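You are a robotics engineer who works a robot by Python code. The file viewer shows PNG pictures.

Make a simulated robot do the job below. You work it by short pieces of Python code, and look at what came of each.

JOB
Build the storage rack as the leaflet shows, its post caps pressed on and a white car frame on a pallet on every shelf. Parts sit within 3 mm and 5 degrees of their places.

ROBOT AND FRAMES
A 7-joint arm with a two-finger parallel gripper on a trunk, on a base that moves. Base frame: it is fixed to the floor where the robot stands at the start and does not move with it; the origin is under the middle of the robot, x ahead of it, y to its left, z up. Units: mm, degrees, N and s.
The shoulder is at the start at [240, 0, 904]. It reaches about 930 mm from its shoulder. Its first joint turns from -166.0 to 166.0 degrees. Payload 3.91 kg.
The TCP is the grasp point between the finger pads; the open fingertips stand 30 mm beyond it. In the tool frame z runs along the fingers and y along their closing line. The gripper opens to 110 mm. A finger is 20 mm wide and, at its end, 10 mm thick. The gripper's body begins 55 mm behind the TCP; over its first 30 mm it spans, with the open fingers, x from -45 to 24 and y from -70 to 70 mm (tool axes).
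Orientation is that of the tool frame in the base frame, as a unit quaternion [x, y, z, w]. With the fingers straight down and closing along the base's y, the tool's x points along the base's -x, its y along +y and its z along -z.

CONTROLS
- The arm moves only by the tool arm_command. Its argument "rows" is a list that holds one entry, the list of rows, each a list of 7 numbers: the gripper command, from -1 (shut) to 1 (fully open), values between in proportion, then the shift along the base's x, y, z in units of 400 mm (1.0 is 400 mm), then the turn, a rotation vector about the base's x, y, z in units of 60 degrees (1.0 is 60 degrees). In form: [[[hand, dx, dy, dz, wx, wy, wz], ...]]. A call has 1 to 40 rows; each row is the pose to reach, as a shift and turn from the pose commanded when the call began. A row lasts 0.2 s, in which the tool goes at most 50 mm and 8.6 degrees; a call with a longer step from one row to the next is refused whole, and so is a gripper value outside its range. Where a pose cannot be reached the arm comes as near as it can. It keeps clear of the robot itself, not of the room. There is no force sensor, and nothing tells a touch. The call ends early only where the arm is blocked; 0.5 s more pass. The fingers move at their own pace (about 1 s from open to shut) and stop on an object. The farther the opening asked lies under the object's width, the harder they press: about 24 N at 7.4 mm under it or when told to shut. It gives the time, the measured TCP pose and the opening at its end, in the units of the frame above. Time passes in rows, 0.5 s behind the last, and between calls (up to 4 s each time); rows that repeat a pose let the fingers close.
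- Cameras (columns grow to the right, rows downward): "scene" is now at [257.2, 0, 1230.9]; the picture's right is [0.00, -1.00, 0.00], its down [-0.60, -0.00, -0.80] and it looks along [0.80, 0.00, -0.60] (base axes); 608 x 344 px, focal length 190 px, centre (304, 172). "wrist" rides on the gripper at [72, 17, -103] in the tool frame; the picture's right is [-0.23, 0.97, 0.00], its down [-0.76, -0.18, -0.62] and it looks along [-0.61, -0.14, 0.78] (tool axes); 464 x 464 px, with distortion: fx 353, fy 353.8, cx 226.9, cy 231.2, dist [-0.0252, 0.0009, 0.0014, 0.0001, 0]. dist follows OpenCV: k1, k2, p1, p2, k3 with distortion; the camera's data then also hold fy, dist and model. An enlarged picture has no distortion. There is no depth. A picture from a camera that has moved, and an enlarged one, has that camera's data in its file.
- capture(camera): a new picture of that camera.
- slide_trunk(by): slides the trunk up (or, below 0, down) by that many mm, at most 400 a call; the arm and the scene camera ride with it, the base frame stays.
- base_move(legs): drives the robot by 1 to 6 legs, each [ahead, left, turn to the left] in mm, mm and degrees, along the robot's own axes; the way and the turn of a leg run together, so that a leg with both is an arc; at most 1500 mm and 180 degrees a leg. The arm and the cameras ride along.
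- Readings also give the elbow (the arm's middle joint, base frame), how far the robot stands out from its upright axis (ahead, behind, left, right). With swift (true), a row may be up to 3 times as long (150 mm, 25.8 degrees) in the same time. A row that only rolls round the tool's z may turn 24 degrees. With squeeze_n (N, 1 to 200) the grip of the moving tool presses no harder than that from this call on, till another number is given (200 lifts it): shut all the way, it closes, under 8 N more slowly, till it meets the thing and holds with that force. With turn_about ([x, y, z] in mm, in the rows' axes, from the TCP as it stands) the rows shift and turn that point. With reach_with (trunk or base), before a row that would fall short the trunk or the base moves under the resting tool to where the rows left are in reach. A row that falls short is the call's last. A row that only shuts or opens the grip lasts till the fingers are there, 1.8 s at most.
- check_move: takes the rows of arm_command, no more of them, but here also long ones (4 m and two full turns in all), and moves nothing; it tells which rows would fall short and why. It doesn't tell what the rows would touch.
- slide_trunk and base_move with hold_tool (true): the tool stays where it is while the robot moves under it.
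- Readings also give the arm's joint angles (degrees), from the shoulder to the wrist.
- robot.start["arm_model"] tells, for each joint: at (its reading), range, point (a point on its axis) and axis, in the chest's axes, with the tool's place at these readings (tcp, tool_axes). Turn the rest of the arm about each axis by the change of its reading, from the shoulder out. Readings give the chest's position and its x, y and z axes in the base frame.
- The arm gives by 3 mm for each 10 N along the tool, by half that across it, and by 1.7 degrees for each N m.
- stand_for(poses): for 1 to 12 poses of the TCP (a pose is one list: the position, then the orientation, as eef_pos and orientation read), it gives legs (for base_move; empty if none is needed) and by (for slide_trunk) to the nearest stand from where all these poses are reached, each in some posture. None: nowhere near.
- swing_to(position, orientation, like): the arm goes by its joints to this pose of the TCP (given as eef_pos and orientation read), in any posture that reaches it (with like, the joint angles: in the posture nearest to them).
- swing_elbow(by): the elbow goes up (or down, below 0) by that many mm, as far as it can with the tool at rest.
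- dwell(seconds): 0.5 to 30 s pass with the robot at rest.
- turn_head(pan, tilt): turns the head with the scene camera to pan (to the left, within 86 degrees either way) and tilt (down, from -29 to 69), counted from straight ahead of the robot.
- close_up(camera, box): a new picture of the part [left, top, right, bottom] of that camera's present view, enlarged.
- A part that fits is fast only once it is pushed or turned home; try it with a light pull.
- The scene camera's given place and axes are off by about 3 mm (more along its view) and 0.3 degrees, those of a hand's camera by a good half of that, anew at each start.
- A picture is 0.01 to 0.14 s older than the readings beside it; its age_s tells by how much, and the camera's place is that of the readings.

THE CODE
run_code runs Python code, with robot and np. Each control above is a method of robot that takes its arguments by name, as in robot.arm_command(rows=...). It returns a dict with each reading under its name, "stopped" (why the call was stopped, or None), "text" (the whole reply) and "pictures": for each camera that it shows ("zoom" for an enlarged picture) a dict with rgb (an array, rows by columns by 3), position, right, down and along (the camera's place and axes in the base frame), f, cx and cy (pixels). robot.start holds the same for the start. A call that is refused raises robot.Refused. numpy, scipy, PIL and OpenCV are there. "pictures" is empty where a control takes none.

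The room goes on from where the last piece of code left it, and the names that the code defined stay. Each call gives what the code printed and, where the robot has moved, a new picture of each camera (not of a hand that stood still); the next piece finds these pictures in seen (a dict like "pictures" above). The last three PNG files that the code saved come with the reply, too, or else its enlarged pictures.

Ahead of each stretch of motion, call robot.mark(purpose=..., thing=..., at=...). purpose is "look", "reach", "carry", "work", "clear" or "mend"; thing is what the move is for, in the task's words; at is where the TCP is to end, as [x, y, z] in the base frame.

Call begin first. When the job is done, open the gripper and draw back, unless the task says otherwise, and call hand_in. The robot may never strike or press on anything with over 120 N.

Request:
begin()

```text
The code runs in /workdir/runs/start0.
time_s: 0.0
eef_pos: [522.2, -176.8, 1088.9]
orientation: [0.0, 1.0, 0.0, -0.001]
gripper_width: 110.1
joint angles: [-33.6, 123.0, 50.1, 100.9, 45.3, 115.2, 90.0]
elbow: [495.0, 138.3, 1117.1]
trunk travel left (down, up): [-419.0, 263.0]
robot x, y, heading: [-1.0, 1.5, -0.1]
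stands out: [584.0, 340.0, 340.0, 340.0]
chest position: [140.0, 0.0, 903.6]
chest axes: [[1.0, 0.0, 0.0], [0.0, 1.0, 0.0], [0.0, 0.0, 1.0]]
head pan, tilt: [0.0, 36.6]
at 0 s; pictures: scene, wrist
```

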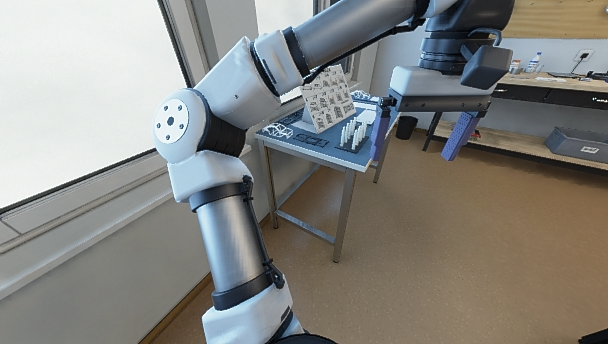

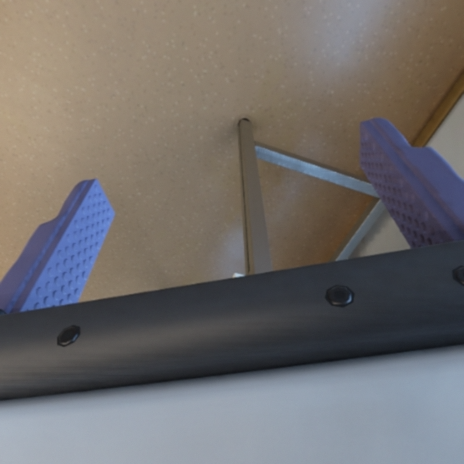

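```python
import json
from PIL import Image
print(robot.start.keys())
print(robot.start['arm_model'])
for k,v in robot.start['pictures'].items(): print(k,{a:b for a,b in v.items() if a!='rgb'})
r=robot.close_up(camera='scene',box=[240,55,410,185])
print(r['text'])
print({a:b for a,b in r['pictures']['zoom'].items() if a!='rgb'}, r['pictures']['zoom']['rgb'].shape)
```

```text
dict_keys(['stopped', 'text', 'time_s', 'eef_pos', 'orientation', 'gripper_width', 'joint angles', 'elbow', 'trunk travel left (down, up)', 'robot x, y, heading', 'stands out', 'chest position', 'chest axes', 'head pan, tilt', 'pictures', 'arm_model'])
{'at': [-33.62, 122.98, 50.13, 100.89, 45.34, 115.16, 89.99], 'range': [[-164.0, 164.0], [-66.0, 124.0], [-147.0, 147.0], [2.0, 147.0], [-164.0, 164.0], [-115.0, 115.0], [-172.0, 172.0]], 'point': [[100.0, 0.0, 100.0], [100.0, 0.0, 0.0], [175.4, 50.2, 58.8], [356.2, 137.8, 214.9], [381.3, 44.1, 286.4], [381.3, -177.4, 390.5], [381.3, -177.4, 320.5]], 'axis': [[0.0, 0.0, -1.0], [0.5537, -0.8327, 0.0], [0.6985, 0.4645, 0.5444], [0.7029, -0.3026, -0.6438], [-0.0001, -0.9051, 0.4253], [1.0, -0.0001, -0.0001], [-0.0001, -0.0001, -1.0]], 'slides': [False, False, False, False, False, False, False], 'tcp': [381.3, -177.5, 185.5], 'tool_axes': [[-1.0, -0.0001, 0.0001], [-0.0001, 1.0, -0.0001], [-0.0001, -0.0001, -1.0]]}
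scene {'position': array([ 257.2,    0. , 1230.9]), 'right': array([ 8.e-04, -1.e+00,  0.e+00]), 'down': array([-5.96e-01, -4.00e-04, -8.03e-01]), 'along': array([ 8.03e-01,  6.00e-04, -5.96e-01]), 'f': 189.8, 'cx': 304.0, 'cy': 172.0, 'age_s': 0.033}
wrist {'position': array([ 448.4, -160.1, 1193.7]), 'right': array([ 0.2259,  0.9742, -0.0012]), 'down': array([ 0.762 , -0.176 ,  0.6233]), 'along': array([ 0.607 , -0.1417, -0.782 ]), 'f': 353.0, 'cx': 226.9, 'cy': 231.2, 'fy': 353.8, 'dist': array([-0.0252,  0.0009,  0.0014,  0.0001,  0.    ]), 'model': 'radial', 'age_s': 0.028}
2.65 times; it has an f, cx and cy of its own
{'position': array([ 257.2,    0. , 1230.9]), 'right': array([ 8.e-04, -1.e+00,  0.e+00]), 'down': array([-5.96e-01, -4.00e-04, -8.03e-01]), 'along': array([ 8.03e-01,  6.00e-04, -5.96e-01]), 'f': 502.3, 'cx': 248.4, 'cy': 309.6, 'age_s': 0.033} (344, 608, 3)
at 0 s; pictures: 002_zoom.png
```

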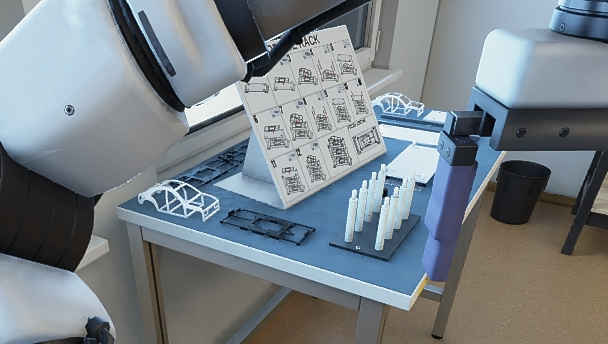

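```python
import cv2
from scipy.spatial.transform import Rotation as Rot
def ray(p,u,v):
    x=(u-p['cx'])/p['f']; y=(v-p['cy'])/p.get('fy',p['f'])
    if 'dist' in p and p['dist'] is not None:
        K=np.array([[p['f'],0,p['cx']],[0,p.get('fy',p['f']),p['cy']],[0,0,1.]])
        x,y=cv2.undistortPoints(np.array([[[u,v]]],float),K,np.array(p['dist'],float))[0,0]
    d=np.array(p['along'])+x*np.array(p['right'])+y*np.array(p['down'])
    return np.array(p['position'],float), d/np.linalg.norm(d)
def onz(p,u,v,z):
    o,d=ray(p,u,v); return o+d*(z-o[2])/d[2]
def proj(p,X):
    X=np.atleast_2d(np.array(X,float))-np.array(p['position'])
    x=X@np.array(p['right']); y=X@np.array(p['down']); z=X@np.array(p['along'])
    x=x/z;y=y/z
    if 'dist' in p and p['dist'] is not None:
        k1,k2,p1,p2,k3=p['dist']; r2=x*x+y*y; f=1+k1*r2+k2*r2*r2+k3*r2**3
        x,y=x*f+2*p1*x*y+p2*(r2+2*x*x), y*f+p1*(r2+2*y*y)+2*p2*x*y
    return np.c_[x*p['f']+p['cx'], y*p.get('fy',p['f'])+p['cy']]
np.set_printoptions(precision=1,suppress=True,linewidth=160)
S0=robot.start['pictures']['scene']; Z0=r['pictures']['zoom']
Image.fromarray(S0['rgb']).resize((1824,1032),Image.LANCZOS).save('s.png')
for uv in [(336,262),(274,228),(376,183)]: print(onz(S0,*uv,0))
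for z in (700,750,800,850):
    print(z,[onz(Z0,*uv,z) for uv in [(411,297),(117,207),(503,152)]])
```

```text
[ 913.1 -211.9    0. ]
[1183.8  234.3    0. ]
[1729.9 -725.6    0. ]
700 [array([1011.5, -297.9,  700. ]), array([1393.4,  322.3,  700. ]), array([1785.5, -781. ,  700. ])]
750 [array([ 940.5, -269.8,  750. ]), array([1286.4,  292. ,  750. ]), array([1641.5, -707.5,  750. ])]
800 [array([ 869.4, -241.8,  800. ]), array([1179.4,  261.6,  800. ]), array([1497.6, -633.9,  800. ])]
850 [array([ 798.4, -213.7,  850. ]), array([1072.4,  231.3,  850. ]), array([1353.7, -560.3,  850. ])]
at 0 s; pictures: s.png
```

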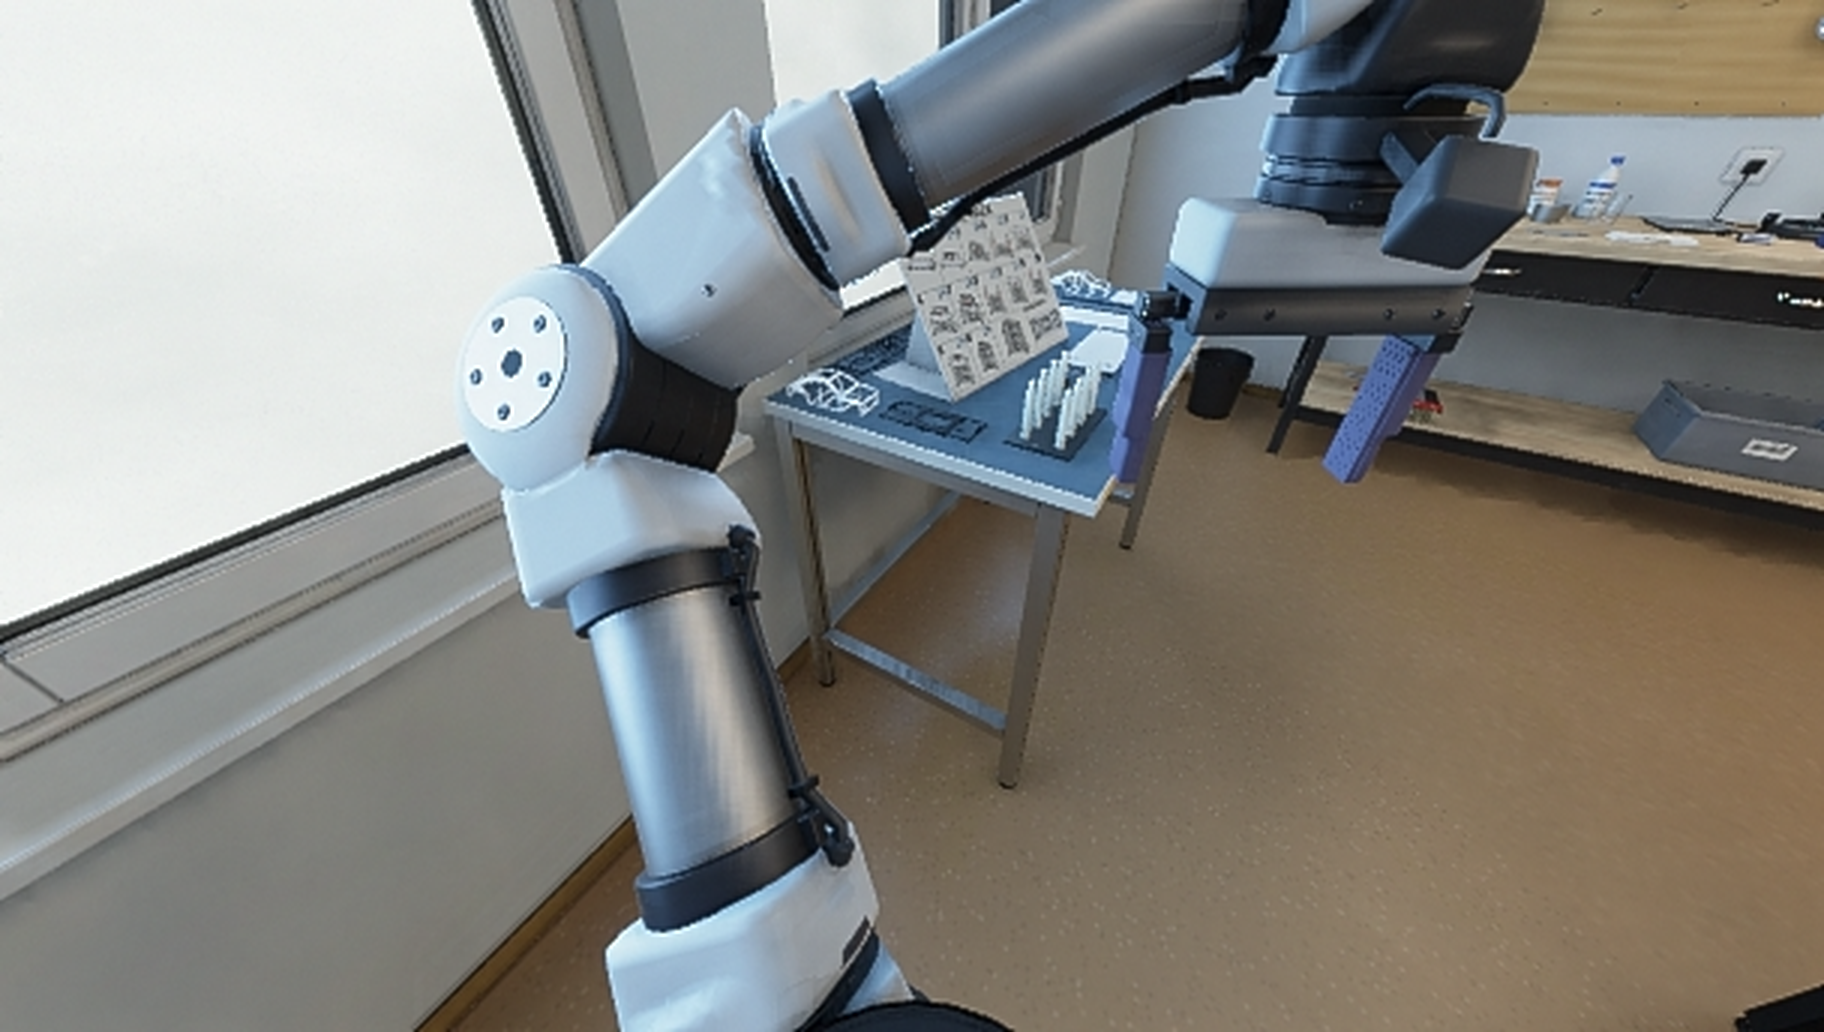

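```python
print(onz(S0,580,342,0), onz(S0,608,328,0))
robot.mark(purpose='look',thing='floor on the way to the table',at=[522,-177,1089])
r=robot.turn_head(pan=-50,tilt=42)
print(r['text'])
```

```text
[  510.2 -1360.7     0. ] [  565.3 -1569.4     0. ]
time_s: 1.6
eef_pos: [522.2, -176.8, 1088.9]
orientation: [0.0, 1.0, 0.0, -0.001]
gripper_width: 110.1
joint angles: [-33.6, 123.0, 50.1, 100.9, 45.3, 115.2, 90.0]
elbow: [495.0, 138.3, 1117.1]
trunk travel left (down, up): [-419.0, 263.0]
robot x, y, heading: [-1.0, 1.5, -0.1]
stands out: [584.0, 340.0, 340.0, 340.0]
chest position: [140.0, 0.0, 903.6]
chest axes: [[1.0, 0.0, 0.0], [0.0, 1.0, 0.0], [0.0, 0.0, 1.0]]
head pan, tilt: [-50.0, 42.0]
at 2 s; pictures: scene, wrist
```

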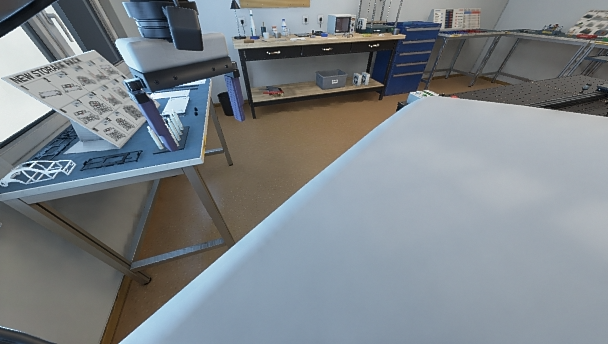

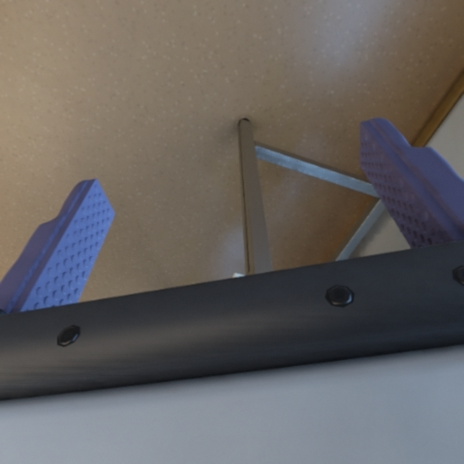

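```python
S1=seen['scene']; print({a:b for a,b in S1.items() if a!='rgb'})
Image.fromarray(S1['rgb']).resize((1824,1032),Image.LANCZOS).save('s.png')
for z in (750,850):
    print(z,[onz(S1,*uv,z) for uv in [(398,104),(440,93),(560,78),(608,80)]])
print([onz(S1,*uv,0) for uv in [(254,118),(381,99),(230,165),(148,283)]])
```

```text
{'position': array([ 223.7,  -64.1, 1222.9]), 'right': array([-0.8, -0.6,  0. ]), 'down': array([-0.4,  0.5, -0.7]), 'along': array([ 0.5, -0.6, -0.7]), 'f': 189.8, 'cx': 304.0, 'cy': 172.0, 'age_s': 0.042}
750 [array([  519.4, -1322.8,   750. ]), array([  364.4, -1699.6,   750. ]), array([ -316.7, -2721.2,   750. ]), array([ -606.9, -2894.3,   750. ])]
850 [array([  456.8, -1056.6,   850. ]), array([  334.7, -1353.8,   850. ]), array([ -202.4, -2159.3,   850. ]), array([ -431.3, -2295.9,   850. ])]
[array([ 2366.6, -1525.2,     0. ]), array([ 1282.7, -3344.9,     0. ]), array([1733.7, -709.1,    0. ]), array([1172.4,  221.7,    0. ])]
at 2 s; pictures: s.png
```

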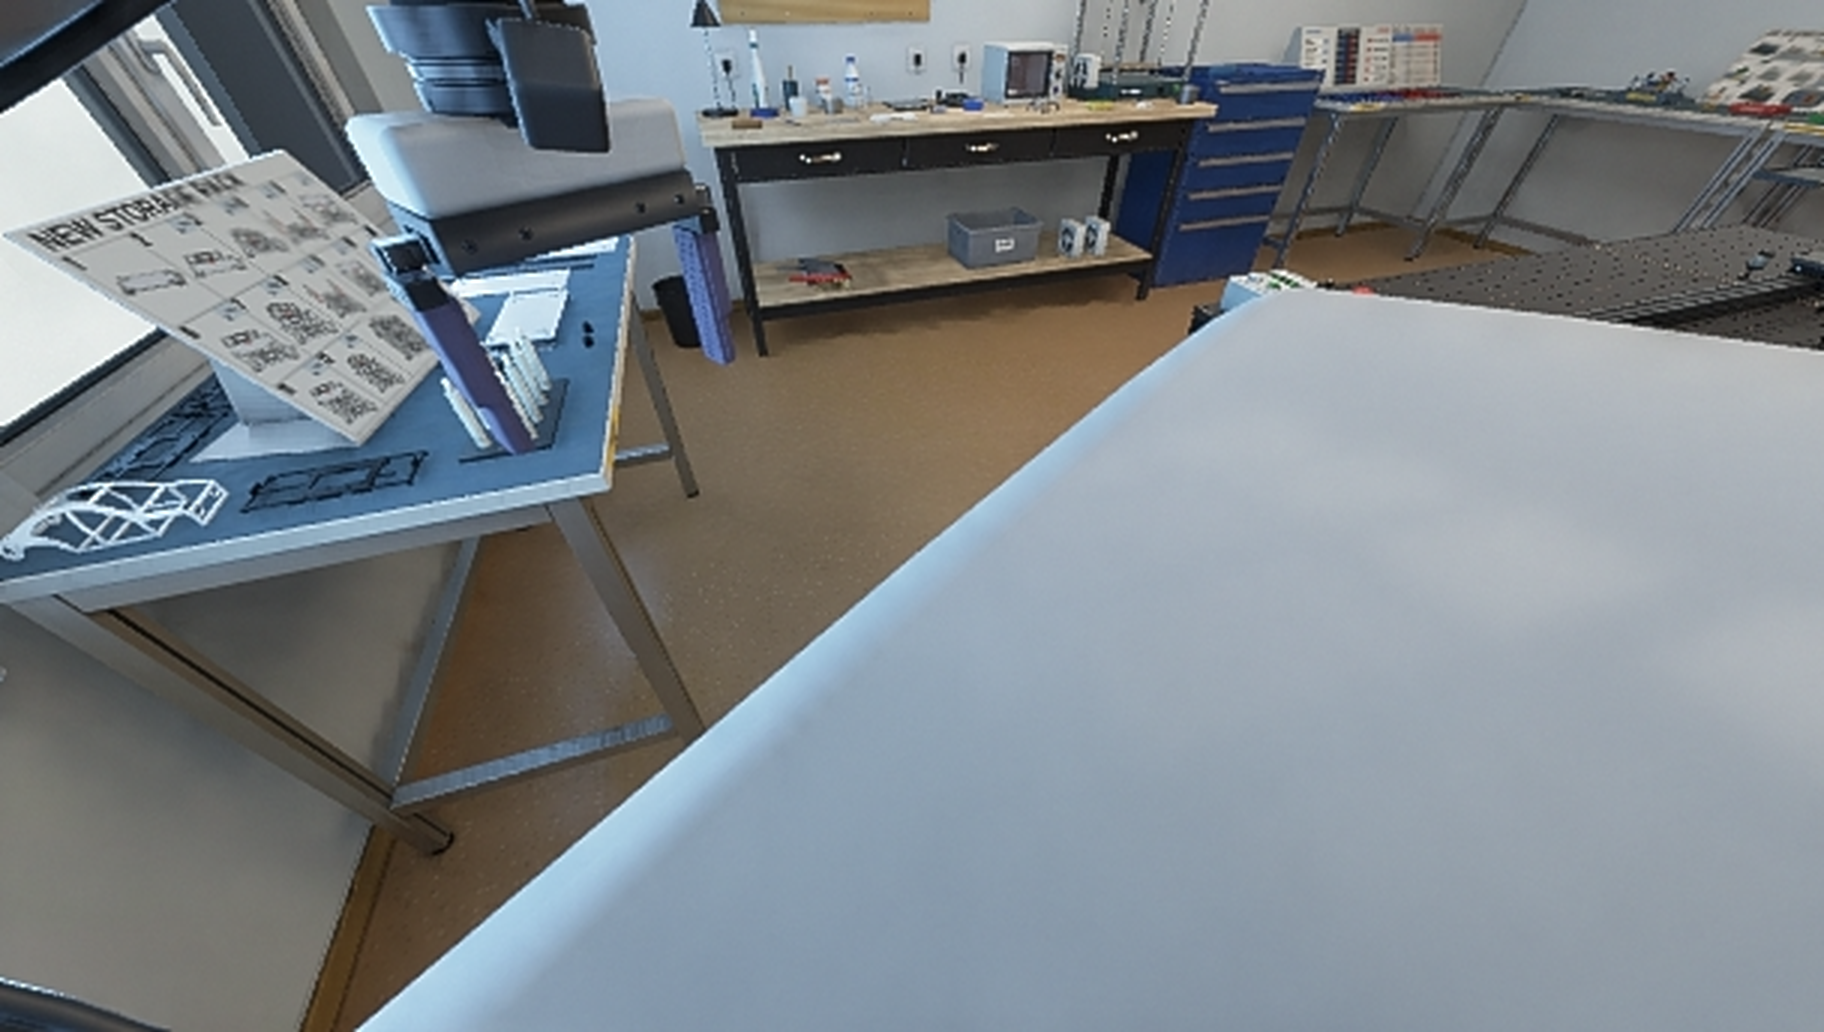

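```python
U=np.array([0.846,-0.533]);N=np.array([0.533,0.846])
def un(p): return np.array([p[:2]@U,p[:2]@N])
for nm,uv in dict(c0=(411,297),c1=(117,207),c2=(503,152),posts=(375,235),plate=(412,165),plate2=(410,135),car1=(180,205),pal1=(268,228),pal2=(215,170),car2=(398,108),leafL=(284,208),leafR=(386,152)).items():
    print(nm,un(onz(Z0,*uv,785)))
def tri(obs):
    A=np.zeros((3,3));b=np.zeros(3)
    for p,u,v in obs:
        o,d=ray(p,u,v);M=np.eye(3)-np.outer(d,d);A+=M;b+=M@o
    return np.linalg.solve(A,b)
r=robot.close_up(camera='scene',box=[130,60,250,140])
r=robot.close_up(camera='scene',box=[0,40,160,160])
```

```text
c0 [886.9 263.1]
c1 [880.7 874.8]
c2 [1653.1  266.3]
posts [1048.5  382.7]
plate [1437.3  436.1]
plate2 [1661.2  512.8]
car1 [957.3 771.3]
pal1 [966.3 565.4]
pal2 [1154.8  822.5]
car2 [1912.2  632.8]
leafL [1059.6  582.3]
leafR [1492.   521.5]
at 2 s; pictures: 005_zoom.png, 006_zoom.png
```

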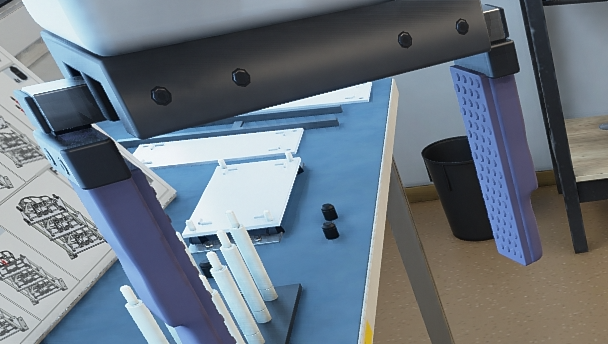

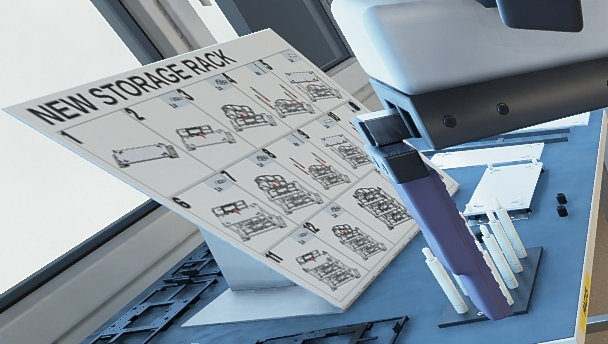

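```python
def leg_to(target,heading,cur):
    x,y,h=cur; th=np.radians(heading-h); c,s=np.cos(np.radians(h)),np.sin(np.radians(h))
    d=np.array(target)-[x,y]; d=np.array([c*d[0]+s*d[1],-s*d[0]+c*d[1]])
    if abs(th)<1e-4: return [float(d[0]),float(d[1]),0.]
    V=np.array([[np.sin(th),-(1-np.cos(th))],[1-np.cos(th),np.sin(th)]])/th
    a=np.linalg.solve(V,d); return [float(a[0]),float(a[1]),float(np.degrees(th))]
tgt=1400*U-210*N
lg=leg_to(tgt,58,r['robot x, y, heading'] if 'robot x, y, heading' in r else [-1,1.5,-0.1]); print(tgt,lg,np.hypot(*lg[:2]))
robot.mark(purpose='reach',thing='table with the storage rack parts',at=[1505,-590,1089])
r=robot.base_move(legs=[lg]); print(r['text'])
r=robot.turn_head(pan=0,tilt=45)
```

```text
[1072.5 -923.9] [513.1183233482454, -1388.048965469113, 58.1] 1479.8548389269772
time_s: 12.7
eef_pos: [1508.0, -527.4, 1090.0]
orientation: [-0.505, 0.863, 0.0, 0.001]
gripper_width: 110.1
joint angles: [-33.6, 123.0, 50.1, 100.9, 45.3, 115.2, 90.0]
elbow: [1220.1, -395.4, 1123.2]
trunk travel left (down, up): [-419.0, 263.0]
robot x, y, heading: [1097.5, -894.0, 60.8]
stands out: [584.0, 340.0, 340.0, 340.0]
chest position: [1166.4, -772.3, 904.6]
chest axes: [[0.4904, 0.8715, 0.0], [-0.8715, 0.4904, -0.0002], [-0.0001, 0.0001, 1.0]]
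head pan, tilt: [-50.1, 42.0]
cut short: leg 1
at 14 s; pictures: scene, wrist
```

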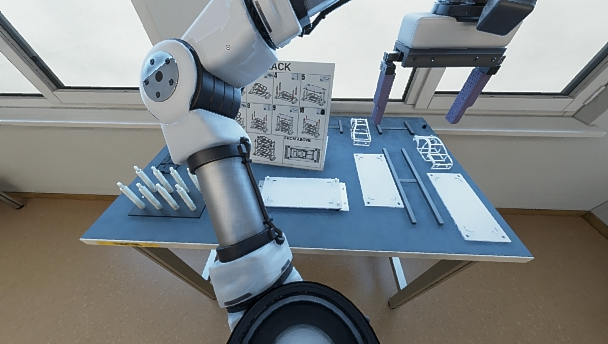

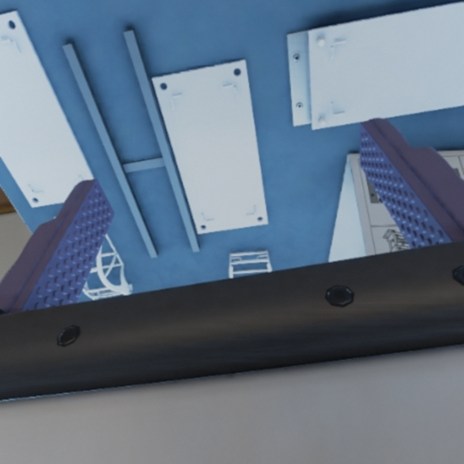

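```python
print(r['text'])
S2=seen['scene']; W2=seen['wrist']; print({a:b for a,b in S2.items() if a!='rgb'})
def zoom(cam,box,name=None,scale=2):
    z=robot.close_up(camera=cam,box=[int(b) for b in box])['pictures']['zoom']
    if name:
        im=Image.fromarray(z['rgb']); im.resize((int(im.width*scale),int(im.height*scale)),Image.LANCZOS).save(name)
    return z
a=zoom('scene',[236,58,340,116],'a.png'); b=zoom('scene',[236,112,340,170],'b.png'); c=zoom('scene',[320,105,540,265],'c.png')
```

```text
time_s: 14.2
eef_pos: [1508.2, -527.4, 1090.0]
orientation: [-0.505, 0.863, 0.0, 0.001]
gripper_width: 110.1
joint angles: [-33.6, 123.0, 50.1, 100.9, 45.3, 115.2, 90.0]
elbow: [1220.1, -395.4, 1123.2]
trunk travel left (down, up): [-419.0, 263.0]
robot x, y, heading: [1097.6, -894.0, 60.8]
stands out: [584.0, 340.0, 340.0, 340.0]
chest position: [1166.6, -772.3, 904.6]
chest axes: [[0.4904, 0.8715, 0.0], [-0.8715, 0.4904, 0.0], [0.0, 0.0, 1.0]]
head pan, tilt: [-0.1, 44.9]
{'position': array([1221.1, -675.9, 1218.6]), 'right': array([ 0.9, -0.5,  0. ]), 'down': array([-0.3, -0.6, -0.7]), 'along': array([ 0.3,  0.6, -0.7]), 'f': 189.8, 'cx': 304.0, 'cy': 172.0, 'age_s': 0.052}
at 14 s; pictures: a.png, b.png, c.png
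```

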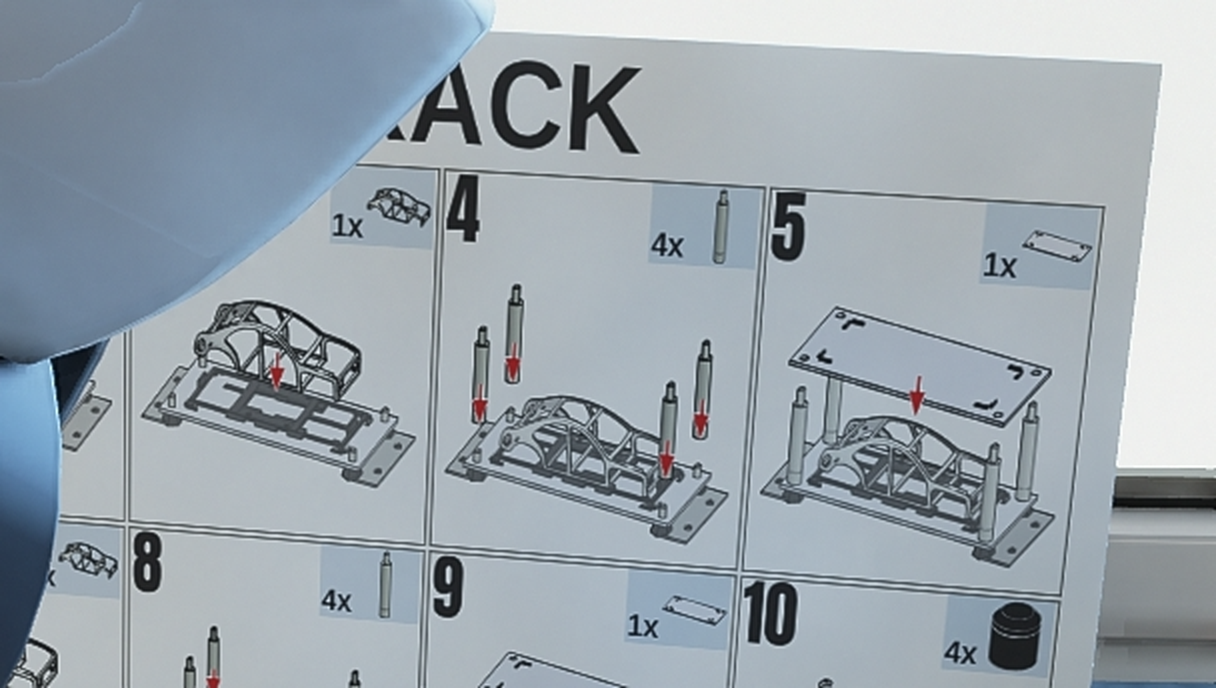

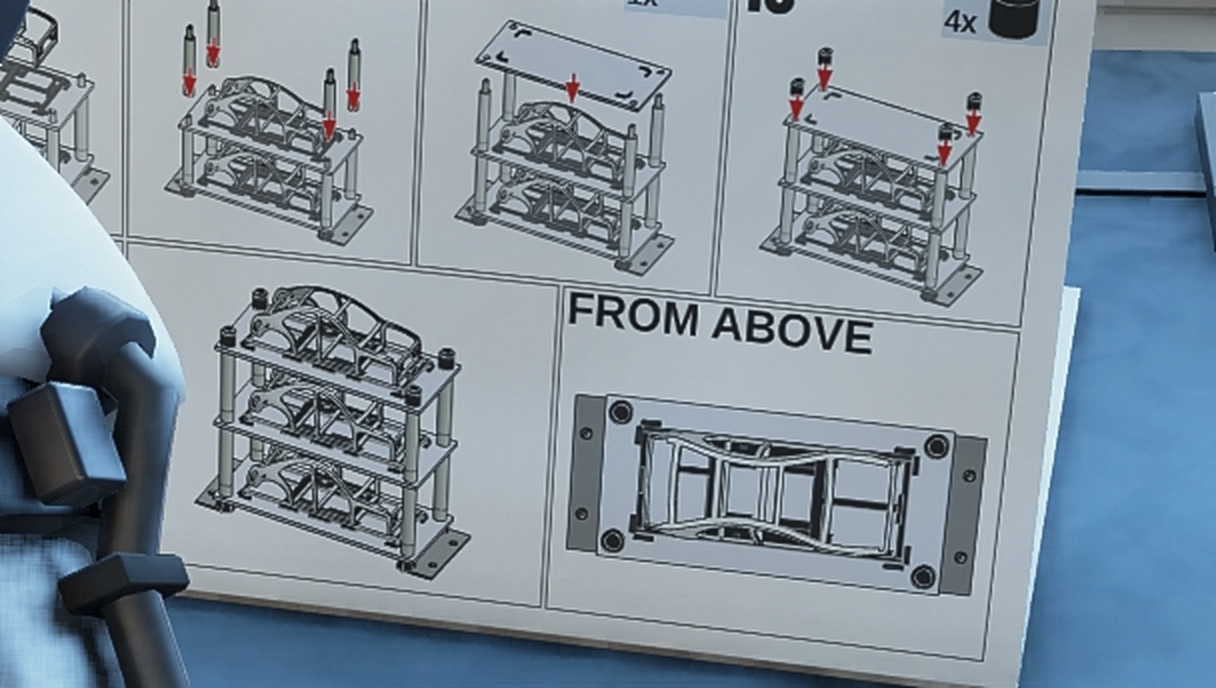

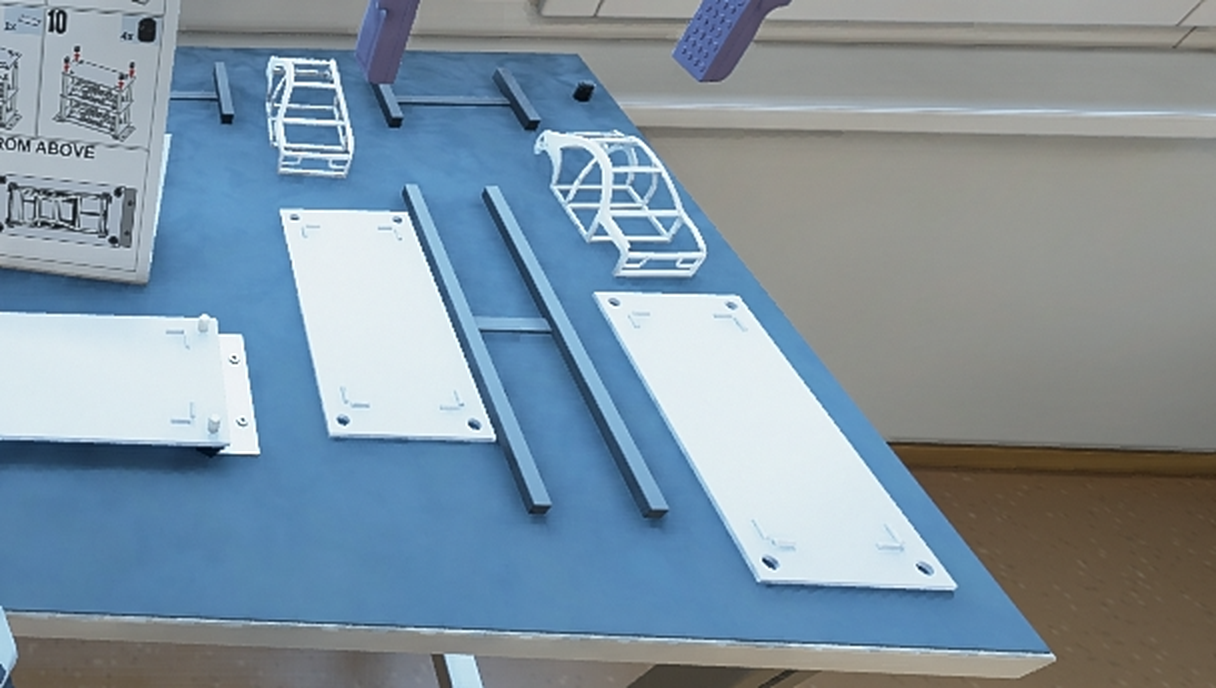

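```python
a=zoom('scene',[100,145,230,225],'a.png'); b=zoom('scene',[250,165,360,225],'b.png'); c=zoom('scene',[345,112,460,177],'c.png')
```

```text
at 14 s; pictures: a.png, b.png, c.png
```

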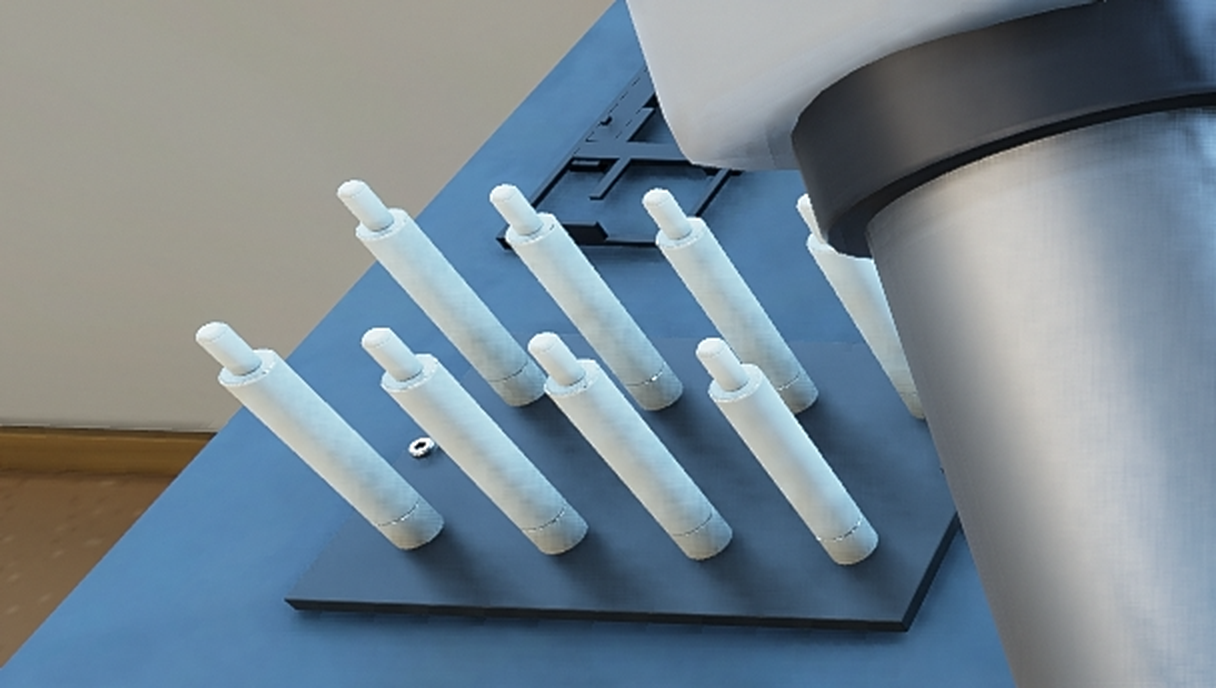

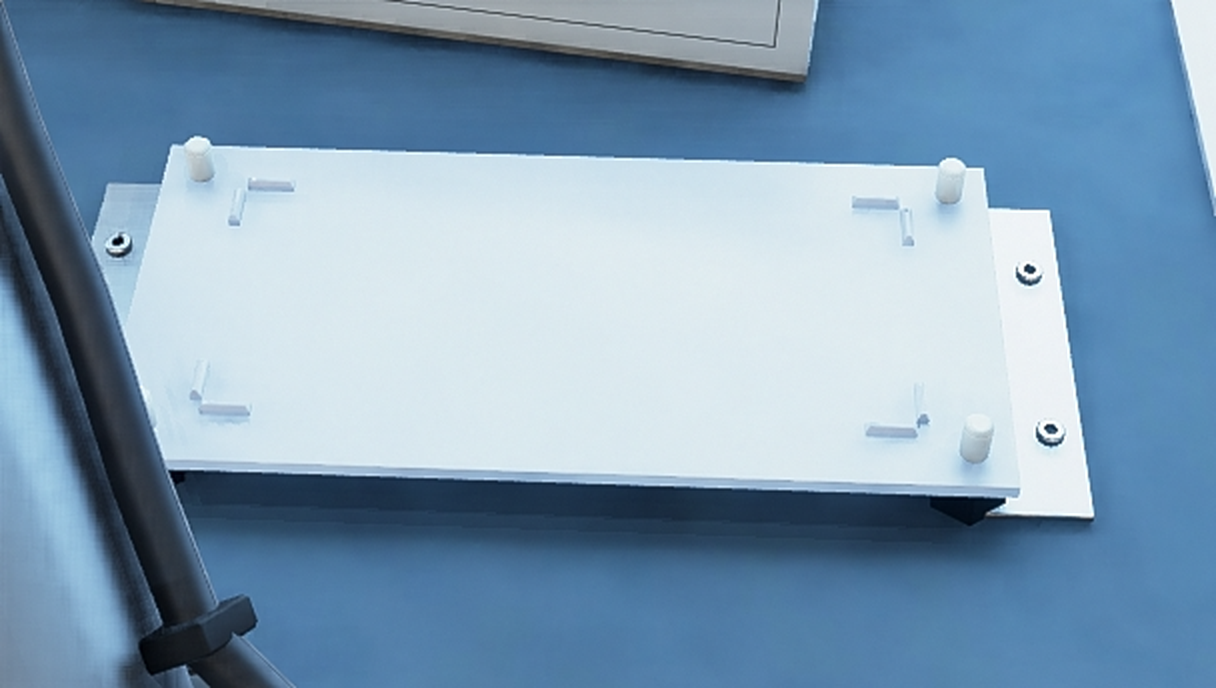

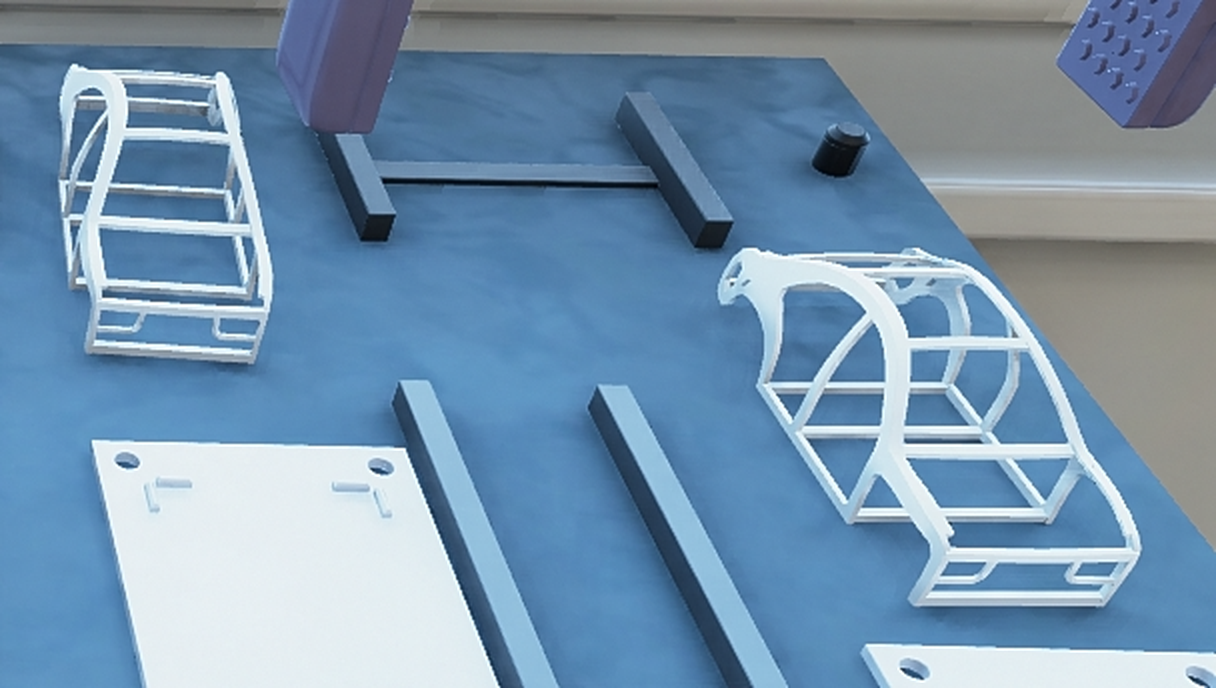

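```python
AM=robot.start['arm_model']
q0=np.array(AM['at']);PT=np.array(AM['point']);AX=np.array(AM['axis']);AX=AX/np.linalg.norm(AX,axis=1)[:,None]
RG=np.array(AM['range'])
TA=np.array(AM['tool_axes']).T
def fk(q,full=False):
    R=np.eye(3);t=np.zeros(3);pts=[];axs=[]
    for i in range(7):
        pts.append(R@PT[i]+t);axs.append(R@AX[i])
        Ri=Rot.from_rotvec(AX[i]*np.radians(q[i]-q0[i])).as_matrix()
        t=t+R@(PT[i]-Ri@PT[i]);R=R@Ri
    p=R@np.array(AM['tcp'])+t;Rt=R@TA
    return (p,Rt,np.array(pts),np.array(axs)) if full else (p,Rt)
np.set_printoptions(precision=2,suppress=True,linewidth=160)
p,Rt,pts,axs=fk(np.zeros(7),True);print(p,Rt,pts,axs,sep='\n')
a=zoom('scene',[345,148,425,213],'a.png'); b=zoom('scene',[420,168,520,248],'b.png');c=zoom('wrist',[0,0,300,300],'c.png')
```

```text
[ 100.07   -0.15 -924.9 ]
[[-1. -0.  0.]
 [-0.  1. -0.]
 [-0. -0. -1.]]
[[ 100.      0.    100.  ]
 [ 100.      0.      0.  ]
 [ 100.02    0.05 -107.99]
 [ 135.36   -0.03 -359.95]
 [ 100.03   -0.01 -475.16]
 [ 100.03   -0.04 -719.9 ]
 [ 100.04   -0.05 -789.9 ]]
[[ 0.  0. -1.]
 [ 0. -1.  0.]
 [ 0.  0. -1.]
 [ 0. -1.  0.]
 [ 0. -0. -1.]
 [ 0. -1.  0.]
 [ 0. -0. -1.]]
at 14 s; pictures: a.png, b.png, c.png
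```

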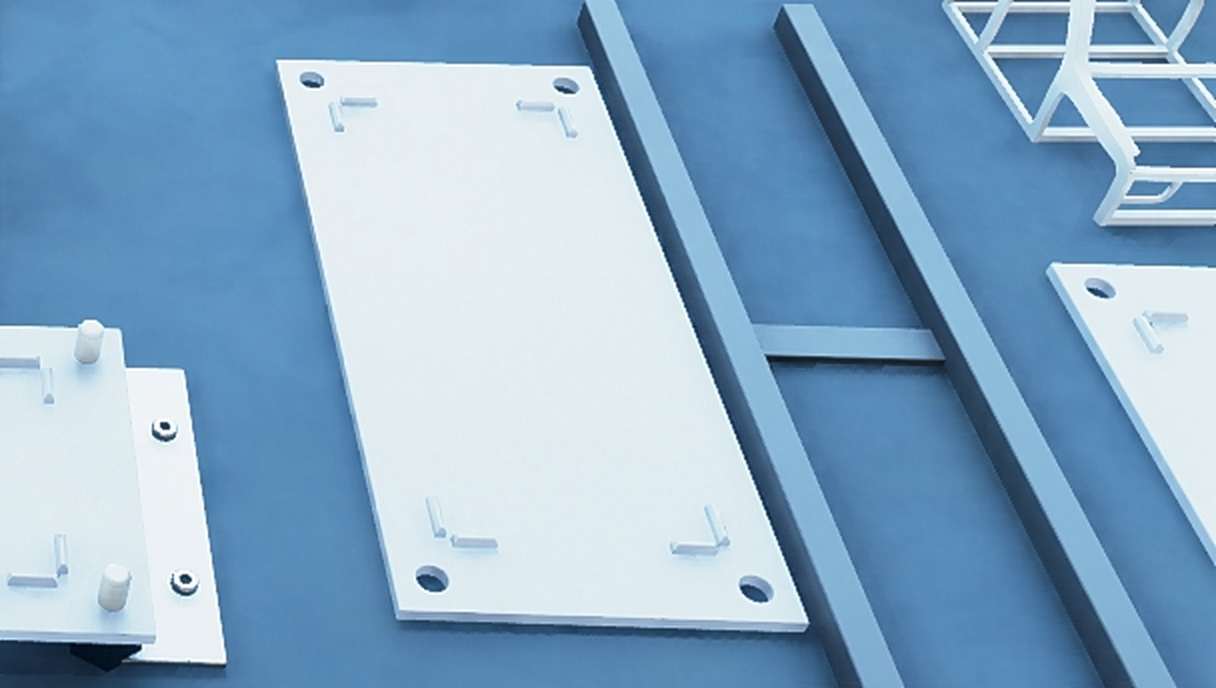

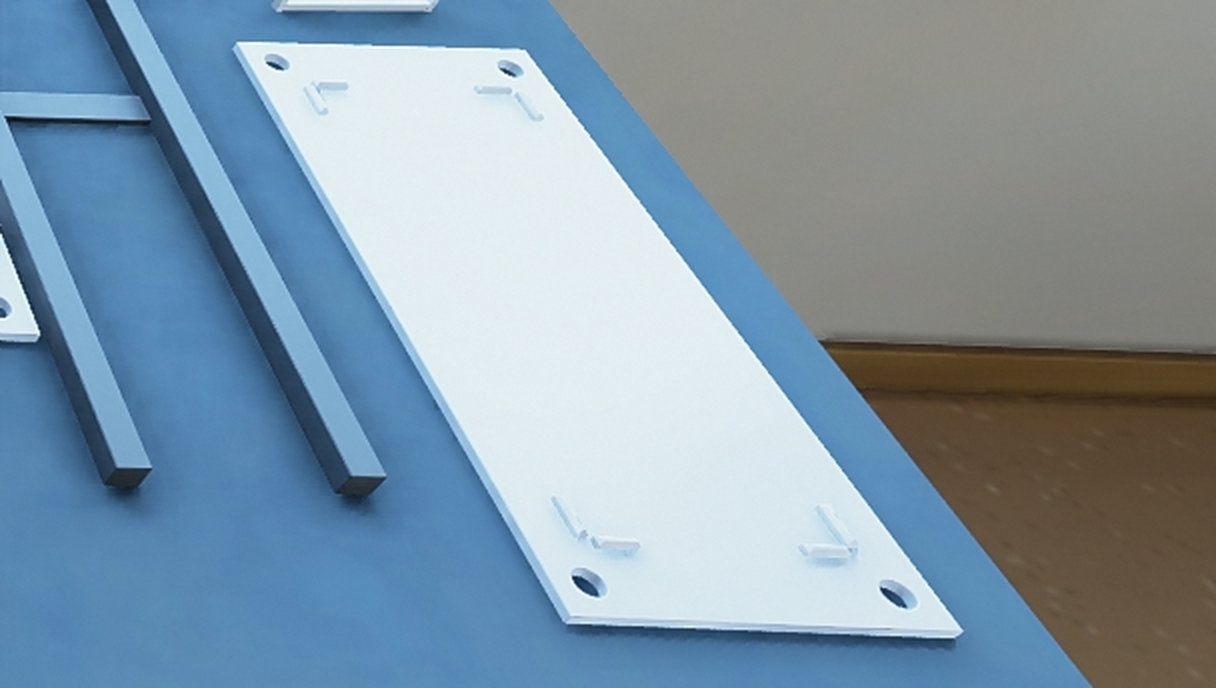

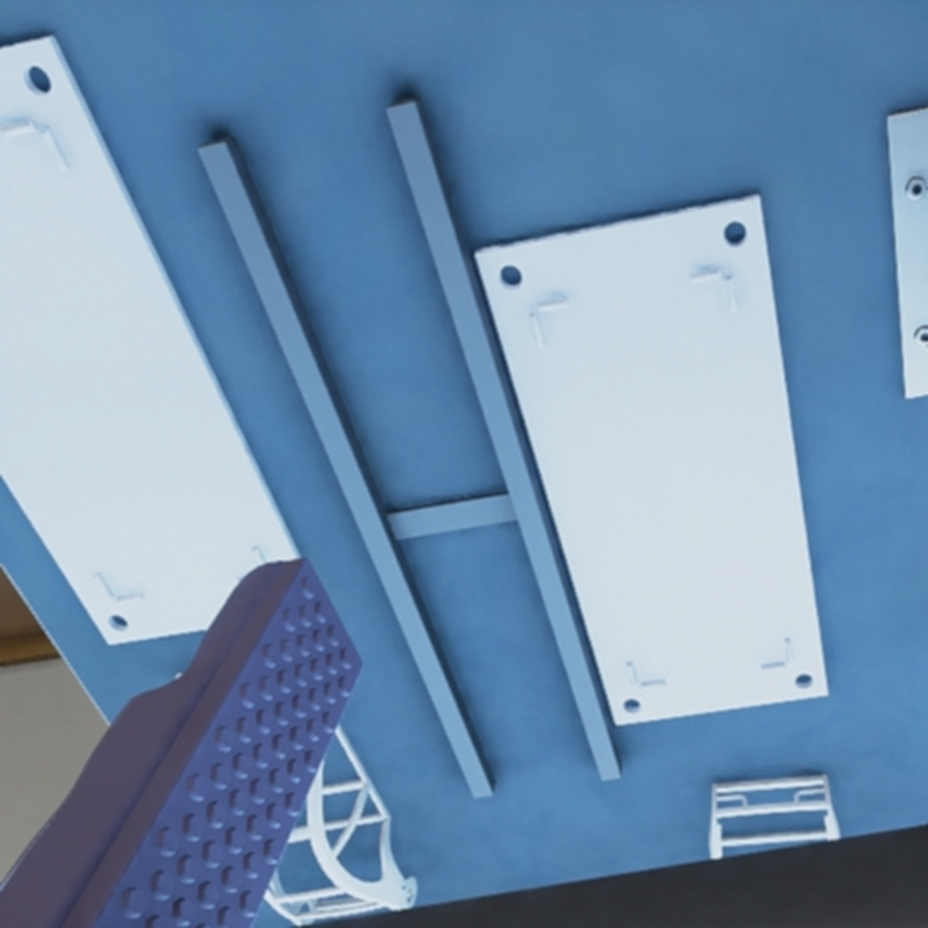

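```python
def P(z,u,v,s=2): return (z,(u+0.5)/s-0.5,(v+0.5)/s-0.5)
def trie(obs):
    X=tri(obs); e=[]
    for p,u,v in obs:
        o,d=ray(p,u,v); e.append(np.linalg.norm(np.cross(X-o,d)))
    return X,np.array(e)
print({k:v for k,v in a.items() if k!='rgb'});print({k:v for k,v in c.items() if k!='rgb'})
res={}
for nm,s,w in [('hFL',(312,79),(804,681)),('hFR',(566,85),(632,706)),('hNL',(432,578),(735,233)),('hNR',(757,589),(511,275)),('cFL',(277,60),(828,695)),('cFR',(590,67),(617,725)),('cNL',(398,610),(761,196)),('cNR',(808,623),(475,251)),('Hfar',(797,5),(484,797)),('screw',(185,580),(917,188)),('screw2',(164,428),(926,337))]:
    X,e=trie([P(a,*s),P(c,*w)]);res[nm]=X;print(nm,X,un(X),e)
d=lambda i,j:np.linalg.norm(res[i]-res[j])
print(d('hFL','hFR'),d('hNL','hNR'),d('hFL','hNL'),d('hFR','hNR'),d('cFL','cFR'),d('cNL','cNR'),d('cFL','cNL'))
```

```text
{'position': array([1221.1, -675.9, 1218.6]), 'right': array([ 0.87, -0.49,  0.  ]), 'down': array([-0.35, -0.62, -0.71]), 'along': array([ 0.35,  0.62, -0.71]), 'f': 1004.6, 'cx': -124.7, 'cy': 127.0, 'age_s': 0.052}
{'position': array([1457.7, -581.7, 1193.2]), 'right': array([-0.74,  0.68,  0.  ]), 'down': array([0.53, 0.58, 0.62]), 'along': array([ 0.42,  0.46, -0.78]), 'f': 534.4, 'cx': 351.7, 'cy': 358.6, 'age_s': 0.047}
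hFL [1617.78 -337.44  806.82] [1548.5  576.8] [1.76 1.76]
hFR [1683.27 -381.05  809.39] [1627.14  574.81] [1.84 1.84]
hNL [1514.86 -501.59  808.48] [1548.92  383.07] [1.16 1.16]
hNR [1580.13 -544.28  811.4 ] [1626.89  381.75] [0.91 0.91]
cFL [1615.24 -323.44  805.77] [1538.89  587.3 ] [1.52 1.52]
cFR [1696.1  -378.28  809.7 ] [1636.52  584.  ] [1.58 1.58]
cNL [1500.95 -504.51  808.34] [1538.7   373.19] [1.01 1.01]
cNR [1583.11 -557.49  811.32] [1636.45  372.16] [1.13 1.13]
Hfar [1770.29 -393.54  816.44] [1707.43  610.63] [1.84 1.84]
screw [1461.42 -471.29  807.5 ] [1487.56  380.22] [1. 1.]
screw2 [1487.87 -428.54  806.54] [1487.15  430.49] [0.82 0.82]
78.72070539607236 78.04362936514843 193.7518274258871 193.0945449648419 97.77989543660044 97.80820433675929 214.1409189958404
at 14 s; pictures: none, as the robot has not moved
```

```python
Image.fromarray(Z0['rgb']).resize((1824,1032),Image.LANCZOS).save('a.png')
Image.fromarray(S2['rgb']).resize((1824,1032),Image.LANCZOS).save('b.png')
for nm,o in [('BR',[(Z0,386,151),(S2,323,170)]),('TR',[(Z0,346,26),(S2,335.3,63.5)]),('tableNL',[(Z0,411,296),(S2,80,239)])]:
    X,e=trie(o);print(nm,X,un(X),e)
for uv in [(80,239),(534,258),(424,117)]: print(un(onz(S2,*uv,803)))
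for nm,uv in dict(c0=(411,297),c1=(117,207),posts=(375,235),car1=(180,205),pal1=(268,228),pal2=(215,170),leafL=(284,208),leafR=(386,152),standL=(213,184)).items():
    print(nm,un(onz(Z0,*uv,803)))
```

```text
BR [1479.67 -337.54  807.8 ] [1431.71  503.1 ] [0.96 0.96]
TR [1572.76 -223.52 1065.51] [1449.7   649.18] [0.76 0.76]
tableNL [ 870.03 -244.11  799.62] [866.16 257.21] [2.5 2.5]
[871.34 253.09]
[1875.38  259.55]
[1879.99  860.04]
c0 [859.91 258.03]
c1 [853.88 845.  ]
posts [1014.96  372.8 ]
car1 [927.43 745.71]
pal1 [936.09 548.1 ]
pal2 [1116.94  794.86]
leafL [1025.66  564.32]
leafR [1440.58  506.03]
standL [1048.5   751.65]
at 14 s; pictures: a.png, b.png
```

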